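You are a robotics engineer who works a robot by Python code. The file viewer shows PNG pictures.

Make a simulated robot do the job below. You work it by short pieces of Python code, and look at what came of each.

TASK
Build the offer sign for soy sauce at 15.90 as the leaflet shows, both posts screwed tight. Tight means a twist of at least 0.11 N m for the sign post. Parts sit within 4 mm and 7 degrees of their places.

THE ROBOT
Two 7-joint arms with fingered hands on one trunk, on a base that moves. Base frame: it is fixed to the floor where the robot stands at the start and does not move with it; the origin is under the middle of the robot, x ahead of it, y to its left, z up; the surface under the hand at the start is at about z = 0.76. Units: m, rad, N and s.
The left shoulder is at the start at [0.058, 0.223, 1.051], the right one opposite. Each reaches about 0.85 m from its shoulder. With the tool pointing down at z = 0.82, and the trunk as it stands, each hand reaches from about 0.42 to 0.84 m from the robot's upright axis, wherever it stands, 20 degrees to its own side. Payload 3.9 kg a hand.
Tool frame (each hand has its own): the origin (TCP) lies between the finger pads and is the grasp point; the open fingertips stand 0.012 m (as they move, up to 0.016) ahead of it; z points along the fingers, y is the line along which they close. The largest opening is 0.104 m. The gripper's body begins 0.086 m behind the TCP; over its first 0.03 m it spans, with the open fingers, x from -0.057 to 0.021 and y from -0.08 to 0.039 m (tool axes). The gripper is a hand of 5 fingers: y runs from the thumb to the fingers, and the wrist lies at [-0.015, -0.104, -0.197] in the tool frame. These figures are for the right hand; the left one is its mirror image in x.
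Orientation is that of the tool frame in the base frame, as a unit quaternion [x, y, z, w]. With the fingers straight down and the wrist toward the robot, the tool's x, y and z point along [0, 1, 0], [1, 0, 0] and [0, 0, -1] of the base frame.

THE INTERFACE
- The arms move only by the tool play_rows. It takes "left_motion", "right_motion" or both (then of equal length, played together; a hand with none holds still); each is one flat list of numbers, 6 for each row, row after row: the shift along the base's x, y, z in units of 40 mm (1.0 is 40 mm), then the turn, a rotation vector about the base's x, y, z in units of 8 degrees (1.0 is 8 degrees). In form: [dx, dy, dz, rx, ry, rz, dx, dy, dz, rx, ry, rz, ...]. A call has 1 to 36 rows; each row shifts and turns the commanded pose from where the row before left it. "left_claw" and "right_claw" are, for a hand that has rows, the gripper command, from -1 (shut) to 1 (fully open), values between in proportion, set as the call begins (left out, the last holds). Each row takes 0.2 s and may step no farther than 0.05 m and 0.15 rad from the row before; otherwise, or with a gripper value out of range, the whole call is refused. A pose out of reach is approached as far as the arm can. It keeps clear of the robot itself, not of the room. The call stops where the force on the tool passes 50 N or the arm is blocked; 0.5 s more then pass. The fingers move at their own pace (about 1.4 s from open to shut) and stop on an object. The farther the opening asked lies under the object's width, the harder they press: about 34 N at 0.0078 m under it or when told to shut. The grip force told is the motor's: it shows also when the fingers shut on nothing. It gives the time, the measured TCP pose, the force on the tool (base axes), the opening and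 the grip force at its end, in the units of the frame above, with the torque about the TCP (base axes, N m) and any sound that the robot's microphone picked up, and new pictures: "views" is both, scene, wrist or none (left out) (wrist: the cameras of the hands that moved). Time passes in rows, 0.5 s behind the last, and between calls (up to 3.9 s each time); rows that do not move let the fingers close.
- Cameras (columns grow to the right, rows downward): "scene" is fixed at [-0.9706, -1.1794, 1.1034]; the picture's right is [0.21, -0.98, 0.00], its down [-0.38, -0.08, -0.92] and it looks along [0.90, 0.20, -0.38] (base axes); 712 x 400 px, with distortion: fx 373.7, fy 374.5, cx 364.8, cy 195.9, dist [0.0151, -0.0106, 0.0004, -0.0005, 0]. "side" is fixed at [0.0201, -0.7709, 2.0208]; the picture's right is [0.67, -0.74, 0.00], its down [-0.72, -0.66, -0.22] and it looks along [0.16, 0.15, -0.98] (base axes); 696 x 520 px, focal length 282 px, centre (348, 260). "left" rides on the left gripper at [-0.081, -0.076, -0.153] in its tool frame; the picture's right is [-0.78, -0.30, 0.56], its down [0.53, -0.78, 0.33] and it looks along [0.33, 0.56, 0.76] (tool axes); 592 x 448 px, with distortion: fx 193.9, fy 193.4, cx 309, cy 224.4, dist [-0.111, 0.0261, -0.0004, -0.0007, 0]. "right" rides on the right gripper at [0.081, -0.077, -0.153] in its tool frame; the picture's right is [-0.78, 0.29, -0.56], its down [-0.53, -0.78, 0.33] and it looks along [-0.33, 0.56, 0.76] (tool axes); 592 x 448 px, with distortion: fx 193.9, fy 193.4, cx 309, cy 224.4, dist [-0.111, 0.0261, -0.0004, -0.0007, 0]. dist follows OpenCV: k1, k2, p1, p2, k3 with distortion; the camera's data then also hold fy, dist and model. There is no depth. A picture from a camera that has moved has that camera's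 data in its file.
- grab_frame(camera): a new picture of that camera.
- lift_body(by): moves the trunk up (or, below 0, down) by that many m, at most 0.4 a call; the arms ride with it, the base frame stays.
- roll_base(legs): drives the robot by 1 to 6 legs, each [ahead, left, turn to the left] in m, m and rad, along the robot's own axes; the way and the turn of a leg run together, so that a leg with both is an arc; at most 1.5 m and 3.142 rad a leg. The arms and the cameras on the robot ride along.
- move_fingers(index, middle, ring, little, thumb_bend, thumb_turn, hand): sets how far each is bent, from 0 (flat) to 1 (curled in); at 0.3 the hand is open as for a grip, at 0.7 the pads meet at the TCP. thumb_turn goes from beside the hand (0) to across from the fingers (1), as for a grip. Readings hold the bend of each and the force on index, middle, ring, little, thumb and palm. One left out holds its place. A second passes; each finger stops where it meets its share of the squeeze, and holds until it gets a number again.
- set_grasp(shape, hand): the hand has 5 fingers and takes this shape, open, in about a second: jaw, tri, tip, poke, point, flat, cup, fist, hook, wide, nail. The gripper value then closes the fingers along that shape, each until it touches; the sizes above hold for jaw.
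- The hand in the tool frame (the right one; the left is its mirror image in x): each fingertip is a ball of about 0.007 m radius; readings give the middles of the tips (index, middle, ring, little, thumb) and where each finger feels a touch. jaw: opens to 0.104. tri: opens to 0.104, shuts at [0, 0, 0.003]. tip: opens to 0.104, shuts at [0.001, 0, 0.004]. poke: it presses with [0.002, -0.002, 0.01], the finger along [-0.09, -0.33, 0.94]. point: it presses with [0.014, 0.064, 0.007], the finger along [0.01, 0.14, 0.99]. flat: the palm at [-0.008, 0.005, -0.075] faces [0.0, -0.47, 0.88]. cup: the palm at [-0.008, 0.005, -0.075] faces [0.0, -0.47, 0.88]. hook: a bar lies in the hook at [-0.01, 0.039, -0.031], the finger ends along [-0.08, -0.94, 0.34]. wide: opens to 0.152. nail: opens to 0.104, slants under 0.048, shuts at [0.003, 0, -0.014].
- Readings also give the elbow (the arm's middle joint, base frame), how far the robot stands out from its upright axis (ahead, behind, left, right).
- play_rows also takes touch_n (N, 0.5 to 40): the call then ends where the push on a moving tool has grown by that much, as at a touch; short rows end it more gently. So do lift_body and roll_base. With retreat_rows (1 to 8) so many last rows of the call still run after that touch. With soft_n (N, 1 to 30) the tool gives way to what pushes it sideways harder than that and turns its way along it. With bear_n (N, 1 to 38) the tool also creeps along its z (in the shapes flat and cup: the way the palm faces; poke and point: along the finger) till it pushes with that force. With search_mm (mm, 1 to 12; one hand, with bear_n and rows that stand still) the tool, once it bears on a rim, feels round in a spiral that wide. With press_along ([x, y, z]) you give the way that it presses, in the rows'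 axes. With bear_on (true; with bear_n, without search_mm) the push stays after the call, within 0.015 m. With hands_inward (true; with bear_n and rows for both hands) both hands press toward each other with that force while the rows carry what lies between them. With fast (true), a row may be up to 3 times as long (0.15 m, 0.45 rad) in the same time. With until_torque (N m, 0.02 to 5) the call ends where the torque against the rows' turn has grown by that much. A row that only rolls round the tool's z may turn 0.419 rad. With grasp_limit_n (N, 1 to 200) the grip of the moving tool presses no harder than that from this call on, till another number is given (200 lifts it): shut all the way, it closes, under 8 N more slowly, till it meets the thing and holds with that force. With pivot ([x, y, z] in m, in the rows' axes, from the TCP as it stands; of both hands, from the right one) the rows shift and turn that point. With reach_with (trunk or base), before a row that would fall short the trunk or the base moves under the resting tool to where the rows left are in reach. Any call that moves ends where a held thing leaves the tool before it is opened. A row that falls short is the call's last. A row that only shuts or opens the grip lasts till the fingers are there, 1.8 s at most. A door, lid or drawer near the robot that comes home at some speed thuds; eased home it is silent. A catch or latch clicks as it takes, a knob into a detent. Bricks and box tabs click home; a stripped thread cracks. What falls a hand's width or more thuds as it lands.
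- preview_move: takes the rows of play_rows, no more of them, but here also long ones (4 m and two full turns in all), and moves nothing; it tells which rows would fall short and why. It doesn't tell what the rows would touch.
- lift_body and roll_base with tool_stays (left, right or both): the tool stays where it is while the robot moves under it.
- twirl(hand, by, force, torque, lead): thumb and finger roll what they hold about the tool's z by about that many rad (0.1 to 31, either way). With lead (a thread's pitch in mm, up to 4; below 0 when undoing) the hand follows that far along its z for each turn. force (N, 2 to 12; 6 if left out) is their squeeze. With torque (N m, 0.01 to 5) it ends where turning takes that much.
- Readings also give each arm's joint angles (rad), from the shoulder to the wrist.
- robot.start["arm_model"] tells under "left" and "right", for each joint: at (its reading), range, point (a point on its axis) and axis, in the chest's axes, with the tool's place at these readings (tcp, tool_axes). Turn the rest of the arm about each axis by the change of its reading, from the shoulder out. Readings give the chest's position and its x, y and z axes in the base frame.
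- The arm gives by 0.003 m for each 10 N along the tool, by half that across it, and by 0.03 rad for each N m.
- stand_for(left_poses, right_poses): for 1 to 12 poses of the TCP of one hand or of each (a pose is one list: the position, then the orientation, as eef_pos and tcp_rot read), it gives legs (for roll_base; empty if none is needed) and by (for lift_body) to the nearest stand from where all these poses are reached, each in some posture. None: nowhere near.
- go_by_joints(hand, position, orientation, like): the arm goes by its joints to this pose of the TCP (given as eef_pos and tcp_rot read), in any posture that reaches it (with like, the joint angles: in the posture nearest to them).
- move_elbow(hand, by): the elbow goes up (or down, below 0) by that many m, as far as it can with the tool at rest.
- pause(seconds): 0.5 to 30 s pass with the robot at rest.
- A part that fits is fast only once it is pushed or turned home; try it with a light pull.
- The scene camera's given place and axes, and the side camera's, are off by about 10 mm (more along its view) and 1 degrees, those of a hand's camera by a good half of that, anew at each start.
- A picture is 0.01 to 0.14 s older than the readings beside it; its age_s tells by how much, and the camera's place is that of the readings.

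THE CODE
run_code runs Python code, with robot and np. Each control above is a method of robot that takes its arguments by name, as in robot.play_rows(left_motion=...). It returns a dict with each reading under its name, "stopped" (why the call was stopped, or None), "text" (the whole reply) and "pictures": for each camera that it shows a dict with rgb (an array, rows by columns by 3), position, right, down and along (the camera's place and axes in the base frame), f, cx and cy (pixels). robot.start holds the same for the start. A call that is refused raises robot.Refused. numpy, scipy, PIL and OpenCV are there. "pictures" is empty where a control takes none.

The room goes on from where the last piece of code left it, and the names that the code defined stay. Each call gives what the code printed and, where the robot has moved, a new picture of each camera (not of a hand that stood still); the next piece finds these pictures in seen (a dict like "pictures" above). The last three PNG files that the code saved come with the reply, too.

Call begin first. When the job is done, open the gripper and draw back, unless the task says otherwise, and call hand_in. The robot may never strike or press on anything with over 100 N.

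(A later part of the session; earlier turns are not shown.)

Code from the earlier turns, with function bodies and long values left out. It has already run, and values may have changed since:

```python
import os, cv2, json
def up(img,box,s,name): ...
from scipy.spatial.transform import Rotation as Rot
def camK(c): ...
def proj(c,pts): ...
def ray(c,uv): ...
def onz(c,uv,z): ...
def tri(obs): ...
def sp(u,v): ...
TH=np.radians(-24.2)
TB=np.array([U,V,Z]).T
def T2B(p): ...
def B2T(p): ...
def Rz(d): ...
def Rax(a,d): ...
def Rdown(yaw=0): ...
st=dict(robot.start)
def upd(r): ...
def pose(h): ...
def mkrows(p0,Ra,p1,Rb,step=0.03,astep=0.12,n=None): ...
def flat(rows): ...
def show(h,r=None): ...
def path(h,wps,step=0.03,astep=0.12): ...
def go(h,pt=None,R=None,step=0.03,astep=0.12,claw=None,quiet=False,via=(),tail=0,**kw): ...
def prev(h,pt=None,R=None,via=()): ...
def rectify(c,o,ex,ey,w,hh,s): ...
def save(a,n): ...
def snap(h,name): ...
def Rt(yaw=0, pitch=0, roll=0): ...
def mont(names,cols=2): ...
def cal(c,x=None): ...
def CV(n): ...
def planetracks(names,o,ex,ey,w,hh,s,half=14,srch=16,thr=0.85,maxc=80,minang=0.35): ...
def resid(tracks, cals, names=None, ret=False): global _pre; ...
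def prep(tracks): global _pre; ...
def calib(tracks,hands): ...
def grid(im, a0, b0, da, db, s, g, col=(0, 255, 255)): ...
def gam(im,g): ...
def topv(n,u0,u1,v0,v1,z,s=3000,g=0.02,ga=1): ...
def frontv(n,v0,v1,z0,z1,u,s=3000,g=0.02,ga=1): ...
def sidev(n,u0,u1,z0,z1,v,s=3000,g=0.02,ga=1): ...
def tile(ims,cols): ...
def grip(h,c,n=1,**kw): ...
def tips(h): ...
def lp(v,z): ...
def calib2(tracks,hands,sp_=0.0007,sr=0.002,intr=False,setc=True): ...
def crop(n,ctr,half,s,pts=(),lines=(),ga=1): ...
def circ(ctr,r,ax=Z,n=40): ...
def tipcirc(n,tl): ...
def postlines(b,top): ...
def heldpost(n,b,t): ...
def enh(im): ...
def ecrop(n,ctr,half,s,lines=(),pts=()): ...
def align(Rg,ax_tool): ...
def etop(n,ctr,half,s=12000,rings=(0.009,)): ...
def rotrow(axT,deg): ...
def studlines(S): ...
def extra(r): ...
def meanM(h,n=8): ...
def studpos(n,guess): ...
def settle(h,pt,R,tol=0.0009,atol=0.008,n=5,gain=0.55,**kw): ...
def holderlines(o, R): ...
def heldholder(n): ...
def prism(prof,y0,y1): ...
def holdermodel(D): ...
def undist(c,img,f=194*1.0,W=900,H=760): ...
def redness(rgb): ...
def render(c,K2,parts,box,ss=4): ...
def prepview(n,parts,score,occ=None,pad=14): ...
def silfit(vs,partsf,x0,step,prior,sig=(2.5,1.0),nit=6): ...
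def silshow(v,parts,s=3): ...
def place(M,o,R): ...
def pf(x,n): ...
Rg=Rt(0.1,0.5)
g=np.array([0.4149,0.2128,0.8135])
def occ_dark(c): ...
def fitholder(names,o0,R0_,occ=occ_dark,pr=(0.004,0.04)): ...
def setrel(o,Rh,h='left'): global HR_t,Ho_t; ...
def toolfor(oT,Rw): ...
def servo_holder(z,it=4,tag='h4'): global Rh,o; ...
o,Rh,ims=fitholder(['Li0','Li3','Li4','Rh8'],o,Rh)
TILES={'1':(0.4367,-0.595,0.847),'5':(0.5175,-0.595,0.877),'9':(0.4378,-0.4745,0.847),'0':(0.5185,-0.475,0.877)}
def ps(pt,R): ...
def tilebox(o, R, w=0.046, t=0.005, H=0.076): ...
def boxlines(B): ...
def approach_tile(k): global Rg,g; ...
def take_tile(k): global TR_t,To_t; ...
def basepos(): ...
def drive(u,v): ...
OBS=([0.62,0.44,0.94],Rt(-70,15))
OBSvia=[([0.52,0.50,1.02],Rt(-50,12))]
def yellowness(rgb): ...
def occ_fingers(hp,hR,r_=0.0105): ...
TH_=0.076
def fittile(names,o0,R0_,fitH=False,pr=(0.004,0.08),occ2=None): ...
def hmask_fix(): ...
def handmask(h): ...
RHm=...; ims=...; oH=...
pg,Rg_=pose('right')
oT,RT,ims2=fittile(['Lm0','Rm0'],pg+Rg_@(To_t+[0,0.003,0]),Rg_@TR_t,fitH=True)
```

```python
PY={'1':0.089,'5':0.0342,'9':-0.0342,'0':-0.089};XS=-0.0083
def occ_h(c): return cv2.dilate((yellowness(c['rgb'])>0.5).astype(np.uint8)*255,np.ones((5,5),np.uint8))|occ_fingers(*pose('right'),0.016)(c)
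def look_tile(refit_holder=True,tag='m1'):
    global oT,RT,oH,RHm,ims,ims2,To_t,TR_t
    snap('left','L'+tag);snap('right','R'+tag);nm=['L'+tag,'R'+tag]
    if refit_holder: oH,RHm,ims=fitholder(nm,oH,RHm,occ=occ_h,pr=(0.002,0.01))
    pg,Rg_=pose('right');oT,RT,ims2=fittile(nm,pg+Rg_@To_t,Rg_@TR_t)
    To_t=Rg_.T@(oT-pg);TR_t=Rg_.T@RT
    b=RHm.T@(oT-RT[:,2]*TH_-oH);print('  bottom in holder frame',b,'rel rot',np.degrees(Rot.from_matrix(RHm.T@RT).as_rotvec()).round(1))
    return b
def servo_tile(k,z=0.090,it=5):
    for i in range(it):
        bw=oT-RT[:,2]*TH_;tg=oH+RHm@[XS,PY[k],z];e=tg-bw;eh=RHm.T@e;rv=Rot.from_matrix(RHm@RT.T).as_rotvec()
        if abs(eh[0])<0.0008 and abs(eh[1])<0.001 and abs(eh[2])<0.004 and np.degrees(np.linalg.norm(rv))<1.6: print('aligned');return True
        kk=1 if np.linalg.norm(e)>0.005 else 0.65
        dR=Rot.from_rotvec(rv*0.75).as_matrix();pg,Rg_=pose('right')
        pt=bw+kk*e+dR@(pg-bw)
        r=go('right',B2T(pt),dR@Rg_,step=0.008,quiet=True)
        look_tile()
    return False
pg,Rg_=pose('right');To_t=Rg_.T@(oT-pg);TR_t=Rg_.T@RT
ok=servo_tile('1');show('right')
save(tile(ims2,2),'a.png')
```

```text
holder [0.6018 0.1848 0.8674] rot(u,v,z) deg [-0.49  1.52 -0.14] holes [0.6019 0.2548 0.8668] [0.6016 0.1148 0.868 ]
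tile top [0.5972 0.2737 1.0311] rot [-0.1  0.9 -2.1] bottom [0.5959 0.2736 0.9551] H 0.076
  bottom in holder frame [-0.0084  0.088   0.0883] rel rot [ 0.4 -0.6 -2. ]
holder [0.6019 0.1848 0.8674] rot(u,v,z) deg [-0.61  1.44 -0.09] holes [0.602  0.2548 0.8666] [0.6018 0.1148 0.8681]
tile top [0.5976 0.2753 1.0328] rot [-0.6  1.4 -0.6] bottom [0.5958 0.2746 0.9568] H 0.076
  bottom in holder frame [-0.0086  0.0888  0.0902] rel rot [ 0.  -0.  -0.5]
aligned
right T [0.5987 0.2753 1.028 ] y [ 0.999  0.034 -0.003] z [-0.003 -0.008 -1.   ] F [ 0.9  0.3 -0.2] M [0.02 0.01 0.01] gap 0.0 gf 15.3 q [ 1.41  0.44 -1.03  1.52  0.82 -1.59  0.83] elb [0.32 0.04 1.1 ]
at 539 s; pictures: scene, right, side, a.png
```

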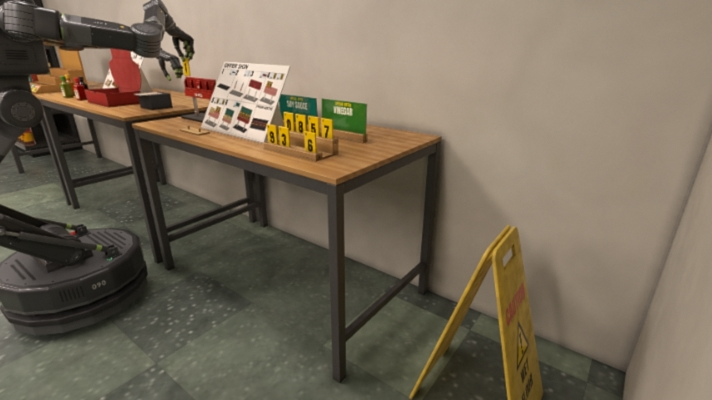

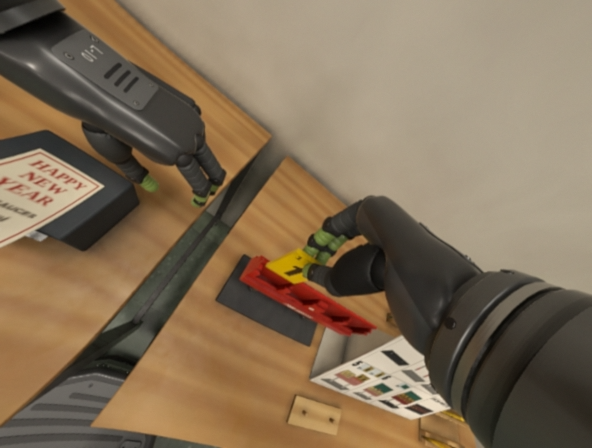

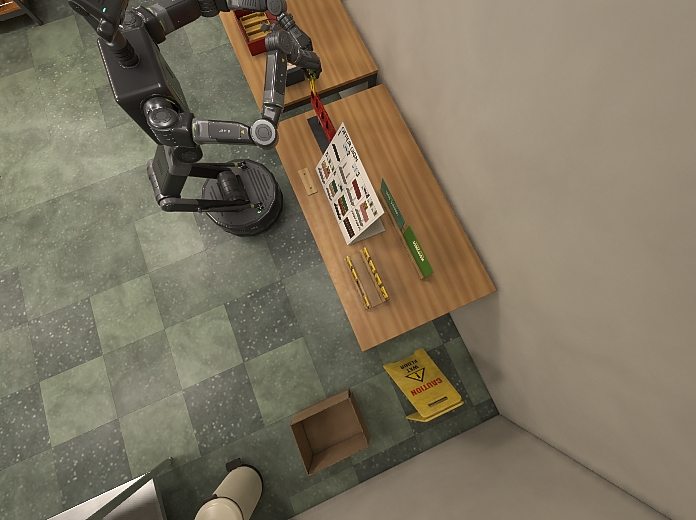

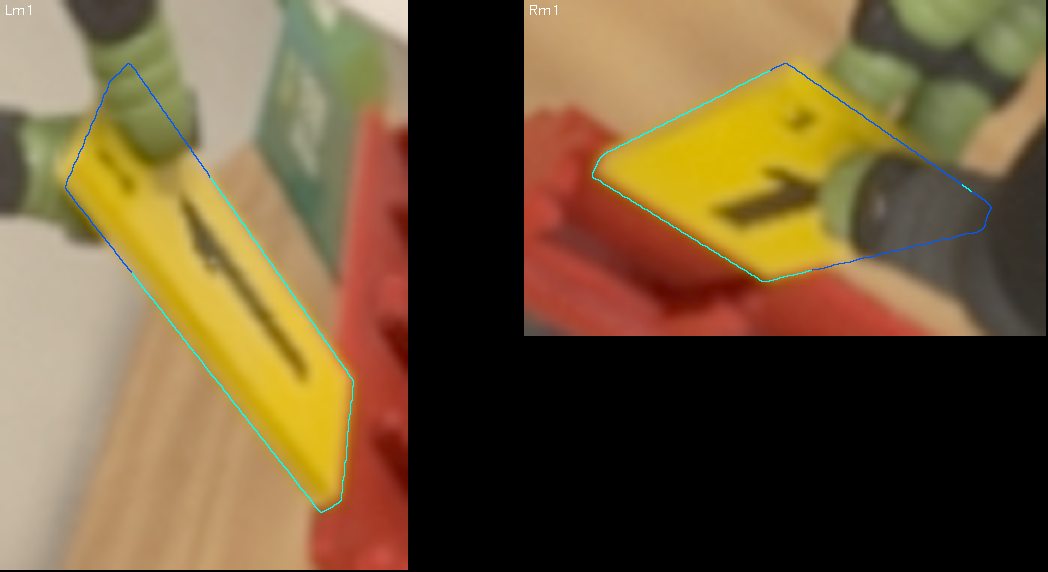

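```python
def tile_z():
    pg,Rg_=pose('right');oo=pg+Rg_@To_t;RR=Rg_@TR_t;return RHm.T@(oo-RR[:,2]*TH_-oH)
def slide(d,touch=2.5,step=0.003):
    p=pose('right')[0]
    r=go('right',B2T(p-RHm[:,2]*d),None,step=step,touch_n=touch);print('  bottom',tile_z());return r
def seeview(tag='m2',ctr=None):
    snap('left','L'+tag);snap('right','R'+tag)
    if ctr is None: ctr=pose('right')[0]-[0,0,0.035]
    save(tile([crop(n,ctr,60,5) for n in['L'+tag,'R'+tag]],2),'a.png')
r=slide(0.066);seeview()
```

```text
right T [0.5967 0.2719 0.9673] y [ 0.999  0.034 -0.003] z [-0.003 -0.008 -1.   ] F [-0.4 -1.1  0.8] M [ 0.03 -0.01  0.02] gap 0.0 gf 14.9 q [ 1.31  0.47 -1.08  1.56  0.76 -1.49  0.87] elb [0.31 0.03 1.08]
  STOPPED: stopped in row 23 (right hand): the force on the tool changed by as much as was asked; the commanded pose now lies on the row's line, as far along as the tool got
  bottom [-0.009   0.086   0.0294]
at 544 s; pictures: scene, right, side, a.png
```

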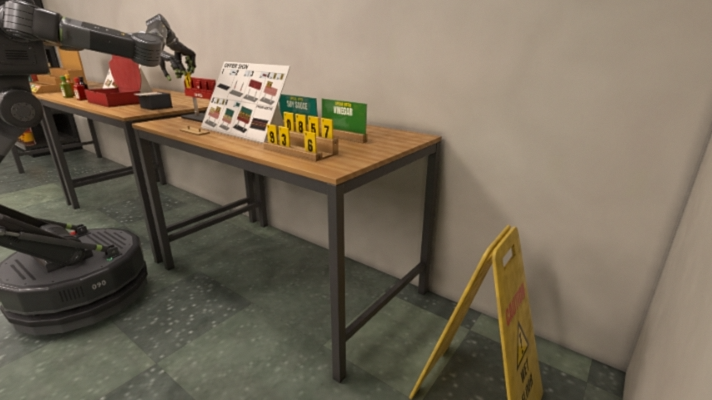

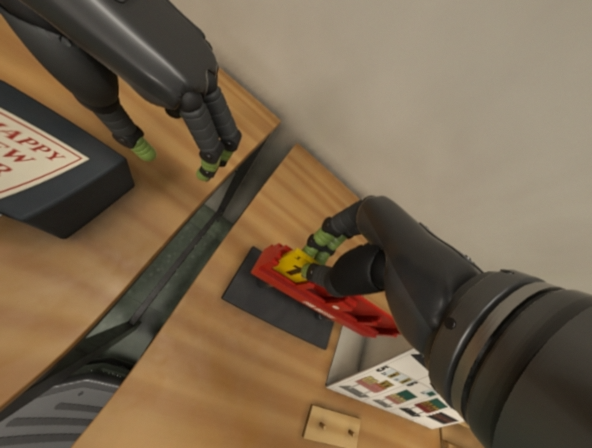

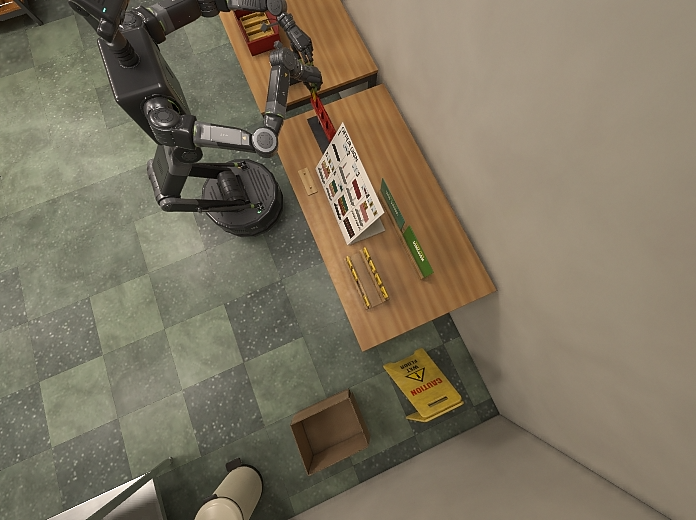

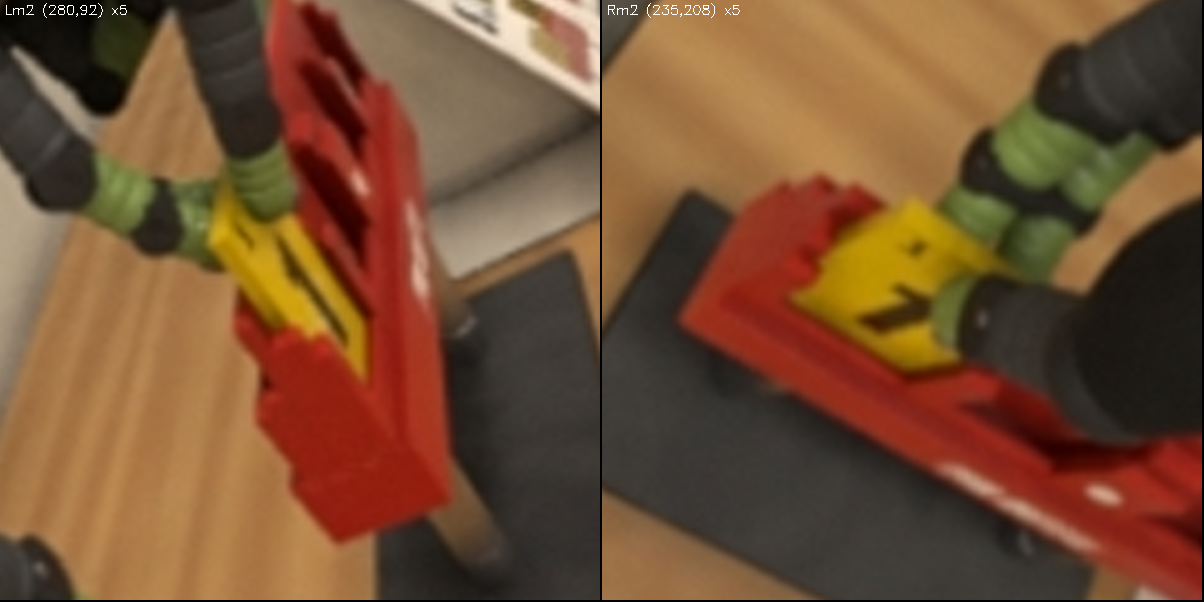

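```python
def release_tile():
    grip('right',-0.55,4);tips('right')
    p=B2T(pose('right')[0])
    go('right',p+[0,0,0.05],None,step=0.012)
    go('right',[0.47,0.12,1.04],Rt(-0.5,8))
    snap('right','Rn');snap('left','Ln')
    save(tile([frontv('Rn',0.05,0.32,0.85,0.99,0.594,4500,0.01),crop('Ln',oH+[0,0,0.06],80,5)],1),'a.png')
release_tile()
```

```text
right tri gap 0.0253 gf 0.1 ff [0.0, 0.1, 0.1, 0.0, 0.1, 0.1] tips [[0.0089, 0.0184, 0.0041], [-0.0076, 0.0182, 0.0029], [-0.0252, -0.0074, -0.0553], [-0.0362, -0.008, -0.0618], [-0.0004, -0.0202, 0.0029]]
right T [0.5961 0.2735 1.0194] y [ 0.999  0.034 -0.003] z [-0.003 -0.008 -1.   ] F [-0.5  0.4 -0.2] M [ 0.    0.02 -0.03] gap 0.0253 gf 0.1 q [ 1.39  0.45 -1.03  1.54  0.81 -1.58  0.83] elb [0.32 0.03 1.1 ]
right T [0.4699 0.1215 1.0382] y [ 0.99  -0.009  0.142] z [ 0.142 -0.002 -0.99 ] F [ 0.1 -0.6  0.3] M [-0.01  0.02 -0.03] gap 0.0253 gf 0.0 q [ 1.18  1.08 -0.82  2.19  0.94 -1.52  0.92] elb [ 0.18 -0.12  1.1 ]
at 550 s; pictures: scene, right, side, a.png
```

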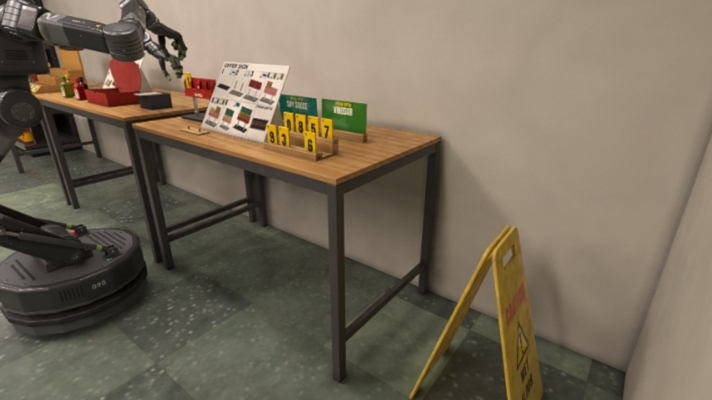

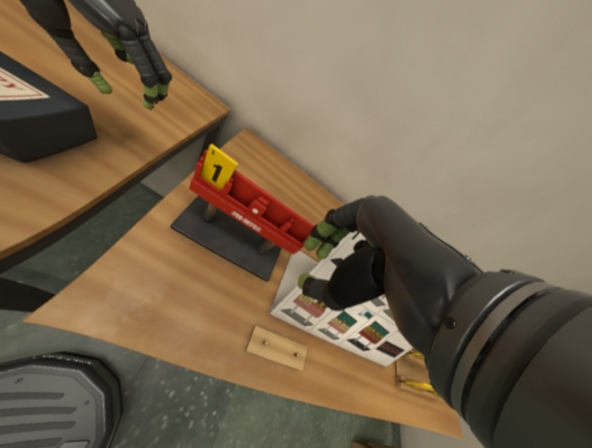

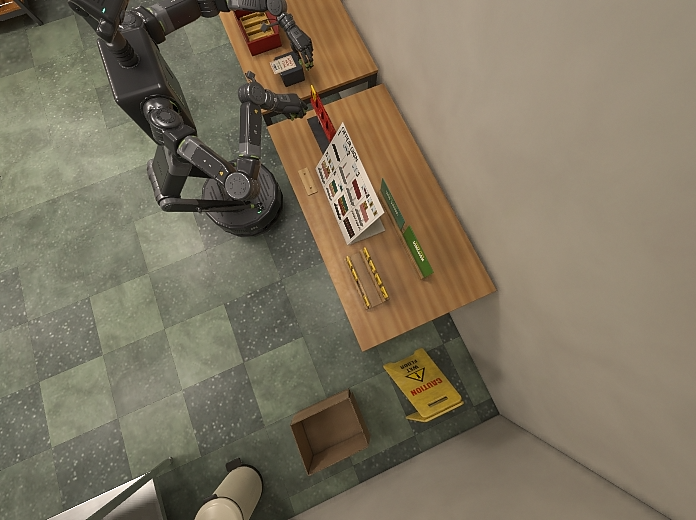

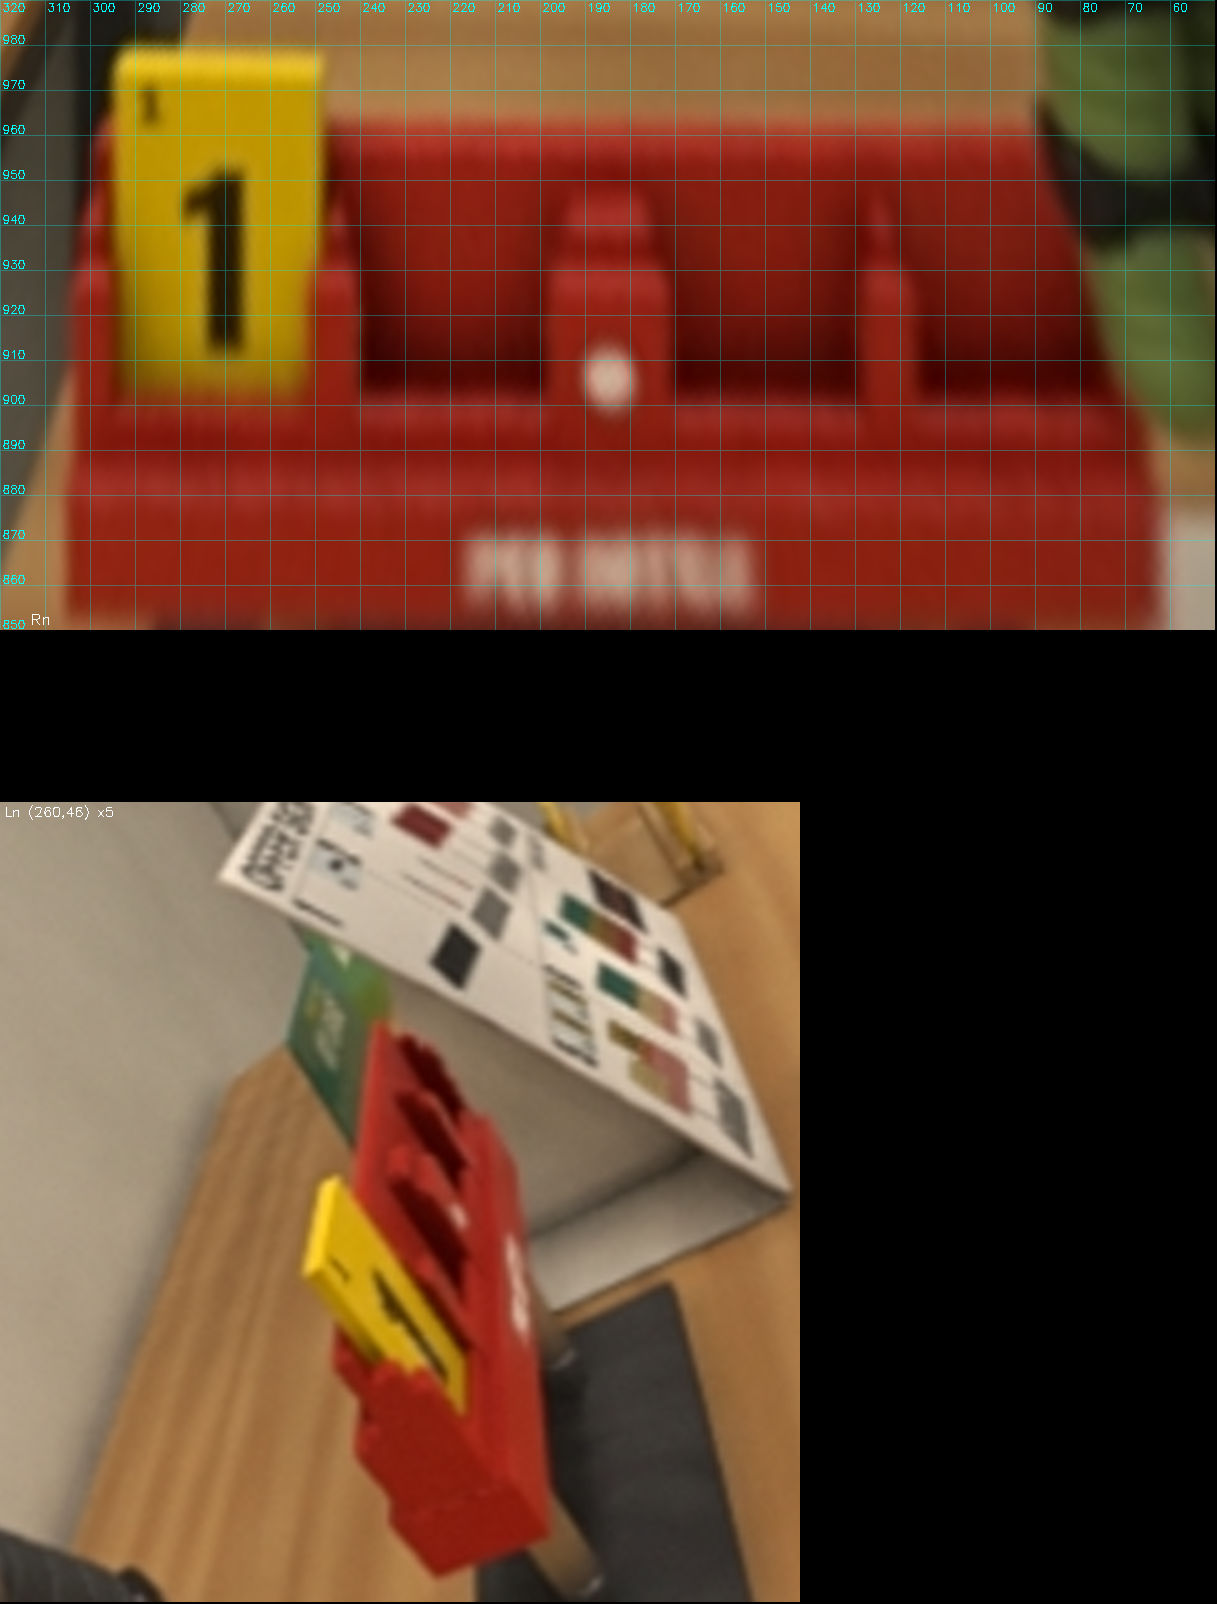

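```python
def tuck_and_go(v=-0.12,u=0.0):
    b,_=basepos()
    go('left',[b[0]+0.40,b[1]+0.24,1.03],Rt(-20,10),via=OBSvia,quiet=True)
    go('right',[b[0]+0.42,b[1]-0.33,1.05],Rt(-0.6,2),quiet=True)
    return drive(u,v)
tuck_and_go()
def approach_tile(k):
    global Rg,g
    T_=np.array(TILES[k]);Rg=Rt(-0.6,1);g=T_+[-0.0005,0,-0.0055]
    r=go('right',g+[0,0,0.04],Rg,via=[([0.45,g[1],0.99],Rg)],claw=-0.45,quiet=True);settle('right',g+[0,0,0.04],Rg)
    snap('right','Rk0')
    r=go('right',g,Rg,step=0.008,touch_n=3)
    if not r['stopped']: settle('right',g,Rg)
    snap('right','Rk1')
    B=tilebox(T2B(T_),TB@Rz(-0.6))
    save(tile([crop(n,T2B(T_)-[0,0,0.01],50,6,lines=boxlines(B)) for n in ['Rk0','Rk1']],2),'a.png')
approach_tile('5')
```

```text
base (array([ 0.0002, -0.1312]), -0.421) None
right T [ 0.5166 -0.595   0.9114] y [ 1.    -0.011  0.012] z [ 0.012 -0.003 -1.   ] F [-0.1  0.4  0.2] M [ 0.01  0.03 -0.02] gap 0.03 gf 0.0 q [ 0.88  1.3  -0.83  1.63  1.19 -0.97  0.33] elb [ 0.11 -0.67  1.1 ]
right T [ 0.5167 -0.595   0.8698] y [ 1.    -0.01   0.019] z [ 0.019 -0.    -1.   ] F [0.  0.9 0.3] M [ 0.01 -0.01  0.  ] gap 0.03 gf 0.0 q [ 0.8   1.28 -0.85  1.6   1.15 -0.86  0.34] elb [ 0.11 -0.66  1.09]
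right T [ 0.5168 -0.5953  0.8709] y [ 1.   -0.01  0.02] z [ 0.02   0.001 -1.   ] F [ 0.3  0.3 -0.3] M [-0.04  0.01  0.  ] gap 0.03 gf 0.0 q [ 0.81  1.28 -0.85  1.6   1.15 -0.87  0.34] elb [ 0.11 -0.66  1.09]
at 565 s; pictures: scene, right, left, side, a.png
```

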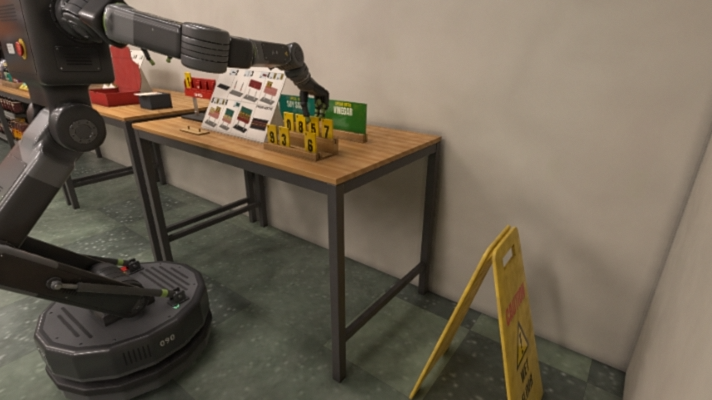

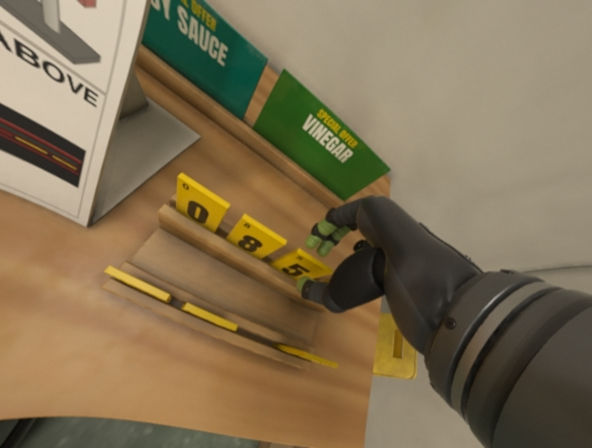

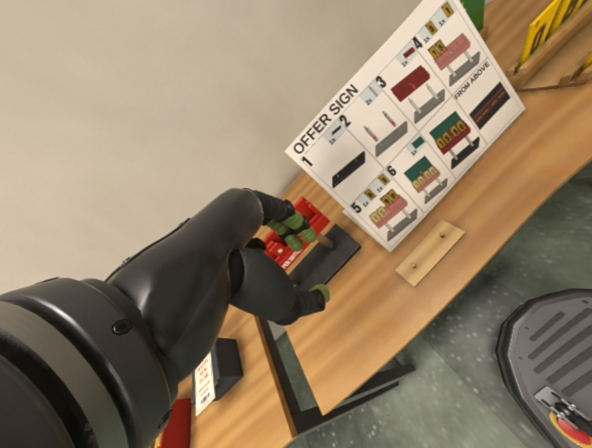

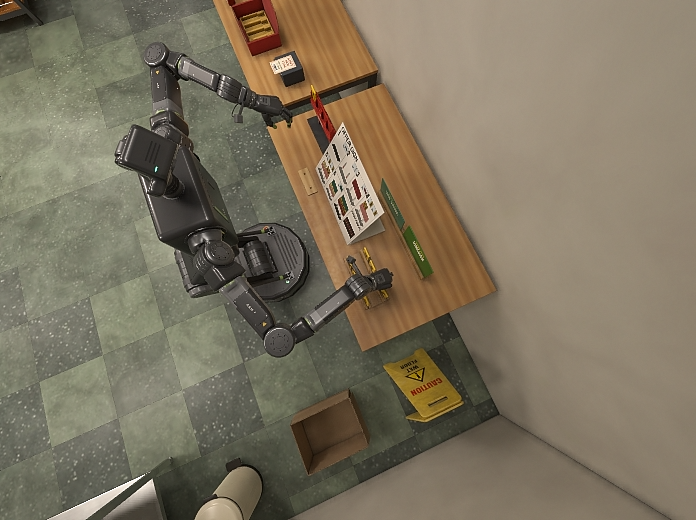

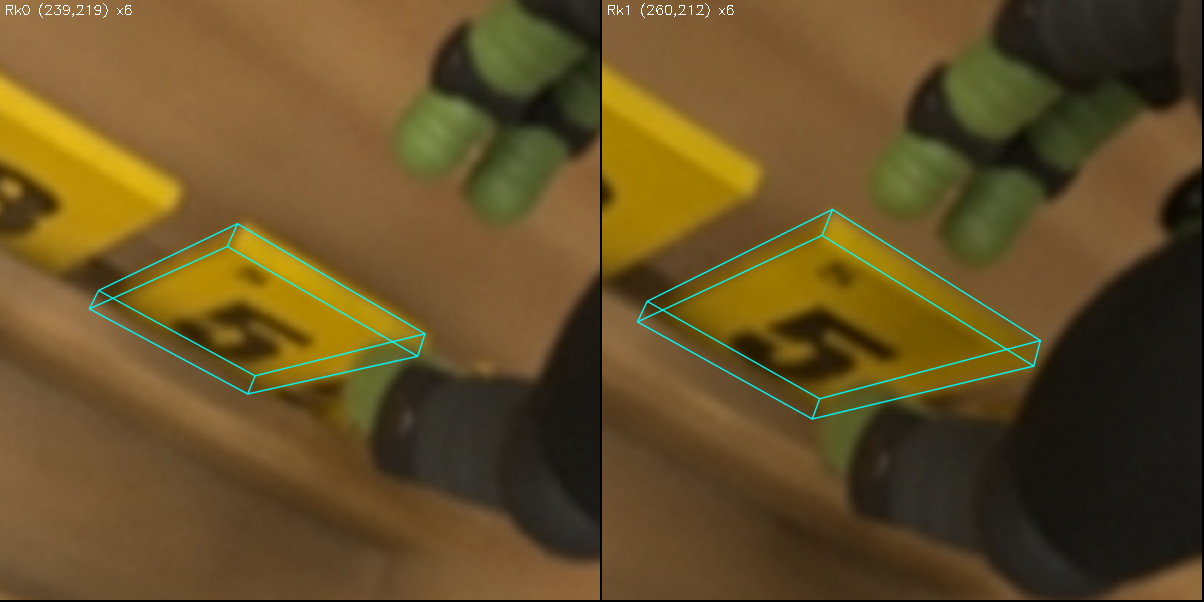

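```python
take_tile('5')
placed=['1']
def occ_placed(c):
    m=np.zeros(c['rgb'].shape[:2],np.uint8)
    for k in placed:
        B=tilebox(oH+RHm@[XS,PY[k],0.0295+TH_+0.001],RHm,w=0.049,t=0.008)
        cv2.fillConvexPoly(m,cv2.convexHull(np.round(proj(c,B)).astype(np.int32)),255)
    return cv2.dilate(m,np.ones((3,3),np.uint8))
def look_tile(refit_holder=True,tag='m1'):
    global oT,RT,oH,RHm,ims,ims2,To_t,TR_t
    snap('left','L'+tag);snap('right','R'+tag);nm=['L'+tag,'R'+tag]
    if refit_holder: oH,RHm,ims=fitholder(nm,oH,RHm,occ=occ_h,pr=(0.002,0.01))
    pg,Rg_=pose('right');oT,RT,ims2=fittile(nm,pg+Rg_@To_t,Rg_@TR_t,occ2=occ_placed)
    To_t=Rg_.T@(oT-pg);TR_t=Rg_.T@RT
    b=RHm.T@(oT-RT[:,2]*TH_-oH);print('  bottom in holder frame',b,'rel rot',np.degrees(Rot.from_matrix(RHm.T@RT).as_rotvec()).round(1))
    return b
def carry_tile(k):
    b,_=basepos();p=B2T(pose('right')[0])
    go('right',[b[0]+0.42,b[1]-0.33,1.06],Rt(-0.6,1),via=[([0.45,p[1],1.02],None)],quiet=True)
    drive(0,0.38)
    go('left',*OBS,via=OBSvia,quiet=True)
    v=0.1848+PY[k]
    go('right',[0.594,v,1.065],Rt(-0.5,1),via=[([0.50,max(v,0.13),1.075],Rt(-0.5,1))]);tips('right')
    look_tile();save(tile(ims+ims2,2),'b.png')
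if st['right_touch'][4] is not None and B2T(st['right_eef_pos'])[2]>0.95: carry_tile('5')
```

```text
right tri gap 0.0012 gf 15.1 ff [6.7, 6.9, 0.0, 0.0, 13.0, 0.1] tips [[0.0088, 0.0051, 0.0033], [-0.0088, 0.0051, 0.0039], [-0.0257, -0.0055, -0.0646], [-0.0363, -0.007, -0.07], [-0.0005, -0.0094, 0.0023]]
[[0.0089, 0.0003, 0.0036], [-0.0081, 0.0001, 0.0034], None, None, [0.0001, -0.0056, 0.0028]] [0.0921 0.0633 0.07  ]
[ 0.5156 -0.5946  0.8796] mean [ 0.3   0.14 -0.09] None
[ 0.5169 -0.5952  0.8856] mean [ 0.17 -0.31 -0.23] None
[ 0.5161 -0.5955  0.8941] mean [-0.48 -0.26 -0.35] None
[ 0.517  -0.5929  0.9006] mean [ 0.07 -0.21  0.22] None
right T [ 0.5131 -0.5988  0.9783] y [ 1.   -0.01  0.02] z [ 0.02   0.001 -1.   ] F [ 0.4 -0.2  0.3] M [0.01 0.01 0.  ] gap 0.0018 gf 14.9 q [ 1.02  1.32 -0.79  1.64  1.26 -1.13  0.29] elb [ 0.12 -0.67  1.12]
right tri gap 0.0018 gf 14.9 ff [7.2, 7.1, 0.0, 0.0, 14.4, 0.1] tips [[0.0088, 0.0051, 0.0033], [-0.0104, 0.0045, 0.0026], [-0.0251, -0.0054, -0.0656], [-0.0374, -0.0047, -0.0699], [-0.0014, -0.0094, 0.0013]]
[[0.009, -0.0003, 0.0043], [-0.0114, -0.0003, 0.0024], None, None, [-0.0009, -0.0049, 0.0035]]
base (array([0.0004, 0.3748]), -0.422) None
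right T [0.5949 0.2207 1.0654] y [ 1.    -0.01   0.019] z [ 0.019 -0.    -1.   ] F [-0.7  0.9  0.3] M [ 0.02  0.02 -0.02] gap 0.0009 gf 14.6 q [ 1.46  0.54 -1.    1.57  0.88 -1.62  0.82] elb [ 0.31 -0.    1.12]
right tri gap 0.0009 gf 14.6 ff [7.4, 7.2, 0.0, 0.0, 14.5, 0.0] tips [[0.0091, 0.005, 0.0039], [-0.0103, 0.0047, 0.003], [-0.0251, -0.0054, -0.0656], [-0.0374, -0.0047, -0.0699], [-0.0001, -0.0097, 0.0021]]
holder [0.602  0.1848 0.8667] rot(u,v,z) deg [-0.72  1.19 -0.27] holes [0.6023 0.2548 0.8658] [0.6017 0.1148 0.8675]
tile top [0.5914 0.2221 1.0715] rot [-1.1  2.   1.7] bottom [0.5888 0.2206 0.9956] H 0.076
  bottom in holder frame [-0.0161  0.0342  0.129 ] rel rot [-0.4  0.8  2. ]
at 586 s; pictures: scene, right, left, side, a.png, b.png
```

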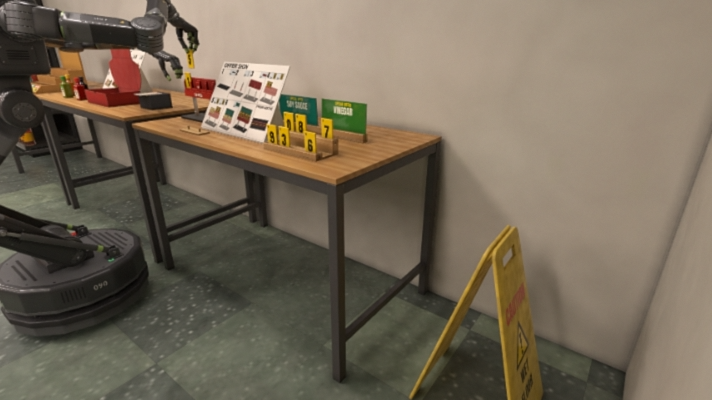

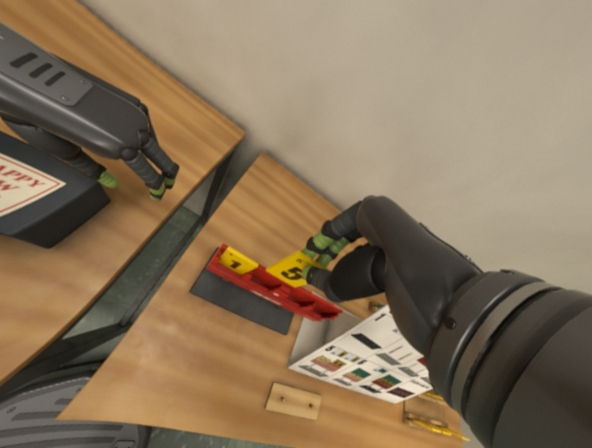

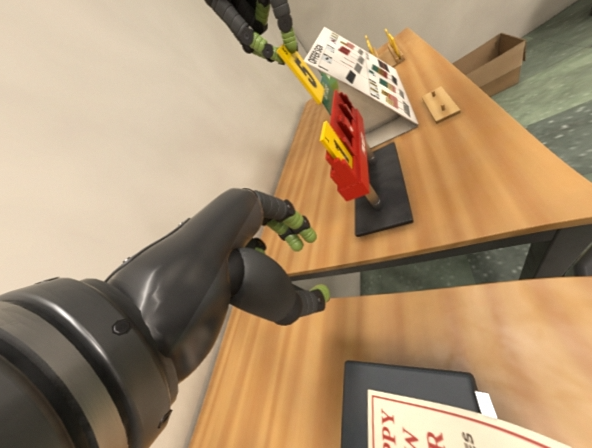

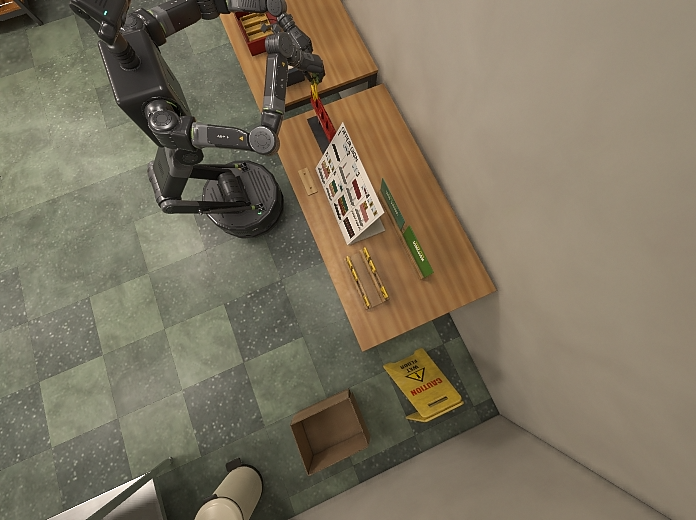

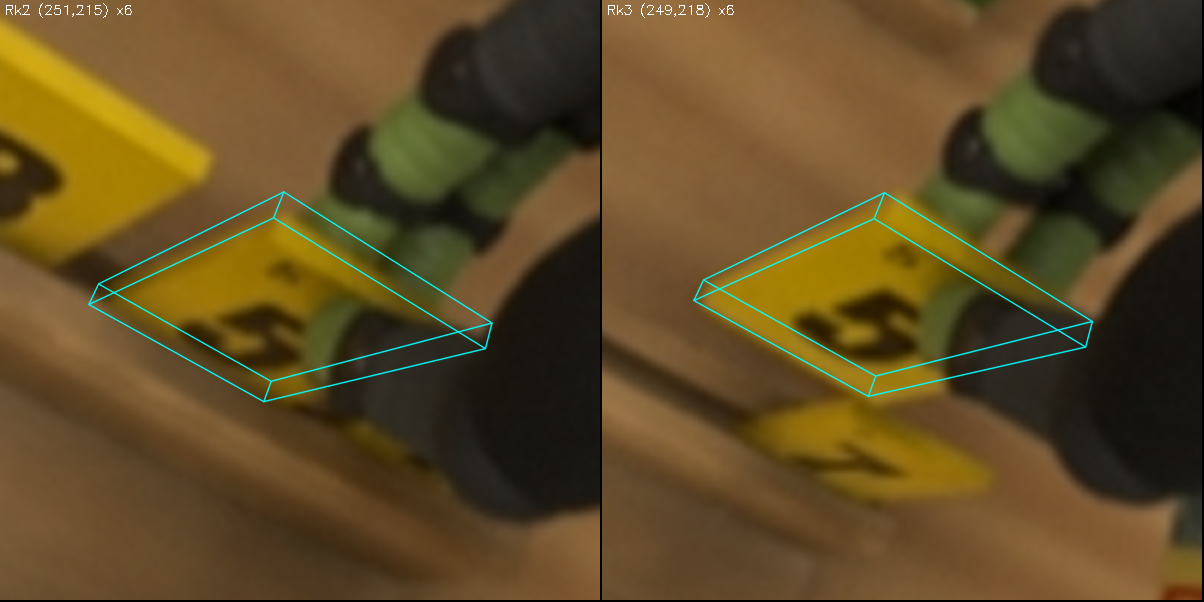

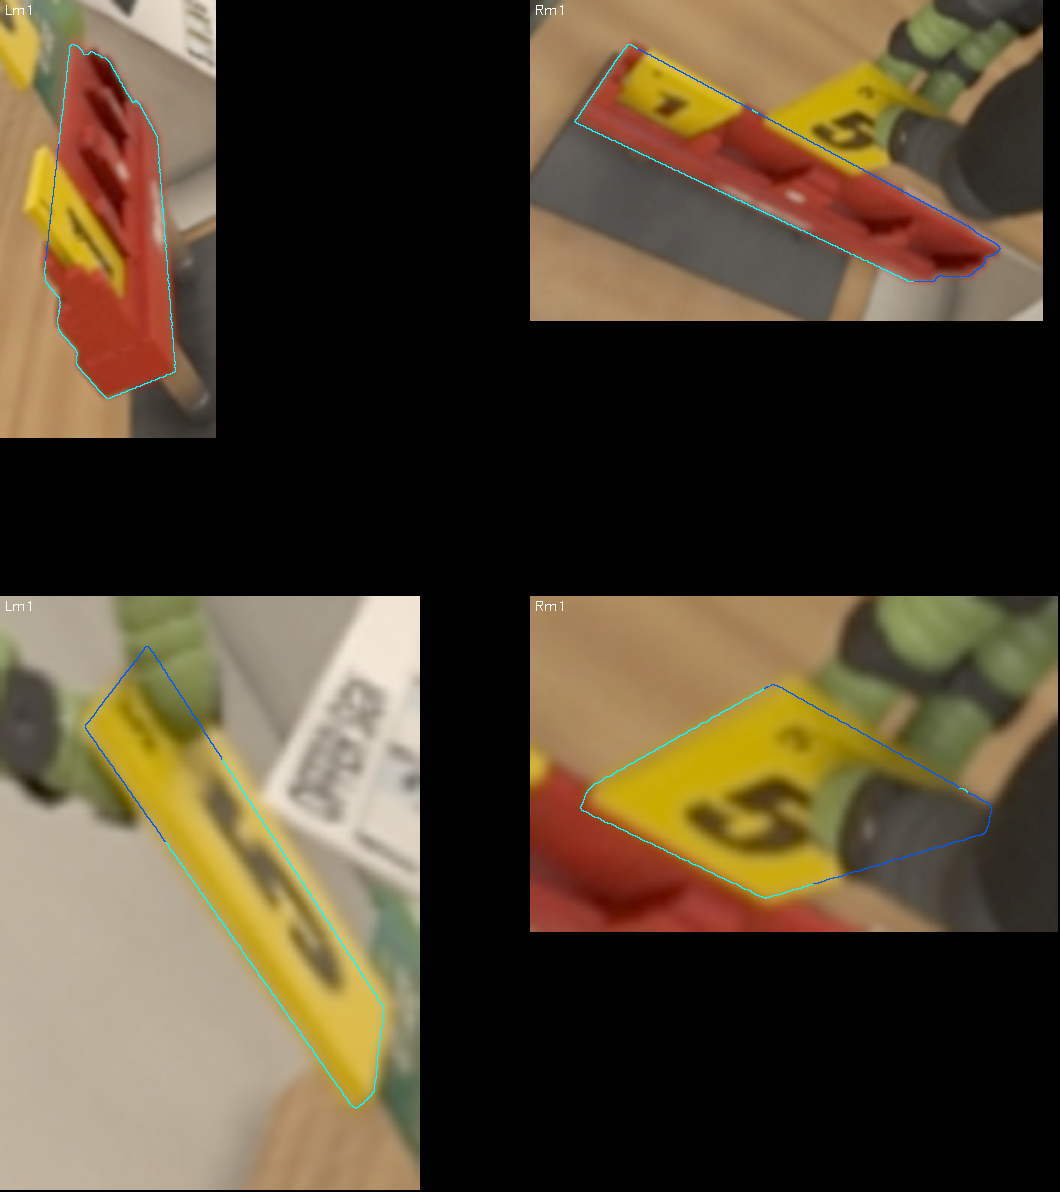

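```python
oH0=T2B([0.6017,0.1848,0.8675]);RH0=TB@Rot.from_rotvec(np.radians([-0.1,1.5,-0.35])).as_matrix()
def look_tile(refit_holder=True,tag='m1'):
    global oT,RT,oH,RHm,ims,ims2,To_t,TR_t
    snap('left','L'+tag);snap('right','R'+tag);nm=['L'+tag,'R'+tag]
    if refit_holder: oH,RHm,ims=fitholder(nm,oH0,RH0,occ=occ_h,pr=(0.001,0.001))
    pg,Rg_=pose('right');oT,RT,ims2=fittile(nm,pg+Rg_@To_t,Rg_@TR_t,occ2=occ_placed)
    To_t=Rg_.T@(oT-pg);TR_t=Rg_.T@RT
    b=RHm.T@(oT-RT[:,2]*TH_-oH);print('  bottom in holder frame',b,'rel rot',np.degrees(Rot.from_matrix(RHm.T@RT).as_rotvec()).round(1))
    return b
look_tile()
servo_tile('5',z=0.112,it=2)
ok=servo_tile('5')
save(tile(ims2,2),'b.png')
if ok: r=slide(0.067);seeview()
```

```text
holder [0.6016 0.1853 0.8669] rot(u,v,z) deg [-0.11  1.5  -0.34] holes [0.602  0.2553 0.8668] [0.6012 0.1153 0.8671]
tile top [0.5912 0.2224 1.0712] rot [-1.1  1.9  1.5] bottom [0.5887 0.221  0.9953] H 0.076
  bottom in holder frame [-0.0165  0.0353  0.1281] rel rot [-1.   0.4  1.8]
holder [0.6013 0.1857 0.8671] rot(u,v,z) deg [-0.11  1.5  -0.33] holes [0.6017 0.2557 0.8669] [0.6009 0.1157 0.8672]
tile top [0.5983 0.2199 1.0544] rot [0.4 1.3 0.1] bottom [0.5965 0.2204 0.9784] H 0.076
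  bottom in holder frame [-0.0079  0.0344  0.1113] rel rot [ 0.5 -0.2  0.4]
aligned
holder [0.6014 0.185  0.8668] rot(u,v,z) deg [-0.11  1.5  -0.34] holes [0.6018 0.255  0.8667] [0.601 0.115 0.867]
tile top [0.5979 0.2175 1.0315] rot [ 0.6  1.8 -0.8] bottom [0.5954 0.2183 0.9555] H 0.076
  bottom in holder frame [-0.0085  0.0331  0.0886] rel rot [ 0.7  0.3 -0.5]
holder [0.6011 0.1851 0.8669] rot(u,v,z) deg [-0.11  1.5  -0.33] holes [0.6015 0.2551 0.8667] [0.6007 0.1151 0.867 ]
tile top [0.5987 0.218  1.0322] rot [ 0.6  3.  -0.7] bottom [0.5947 0.2188 0.9564] H 0.076
  bottom in holder frame [-0.0089  0.0335  0.0893] rel rot [ 0.7  1.5 -0.3]
holder [0.6014 0.1844 0.8669] rot(u,v,z) deg [-0.11  1.5  -0.33] holes [0.6018 0.2544 0.8667] [0.601  0.1144 0.867 ]
tile top [0.5972 0.2193 1.0324] rot [-0.1  1.3 -0.8] bottom [0.5955 0.2192 0.9564] H 0.076
  bottom in holder frame [-0.0084  0.0346  0.0894] rel rot [ 0.  -0.2 -0.4]
aligned
right T [0.5984 0.2192 0.9655] y [ 0.999 -0.031  0.043] z [ 0.043 -0.012 -0.999] F [ 0.3 -0.1  1.1] M [0.03 0.05 0.  ] gap 0.0006 gf 14.9 q [ 1.27  0.57 -1.06  1.63  0.72 -1.48  0.9 ] elb [ 0.29 -0.02  1.07]
  STOPPED: stopped in row 23 (right hand): the force on the tool changed by as much as was asked; the commanded pose now lies on the row's line, as far along as the tool got
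  bottom [-0.0081  0.0343  0.026 ]
at 594 s; pictures: scene, right, side, b.png, a.png
```

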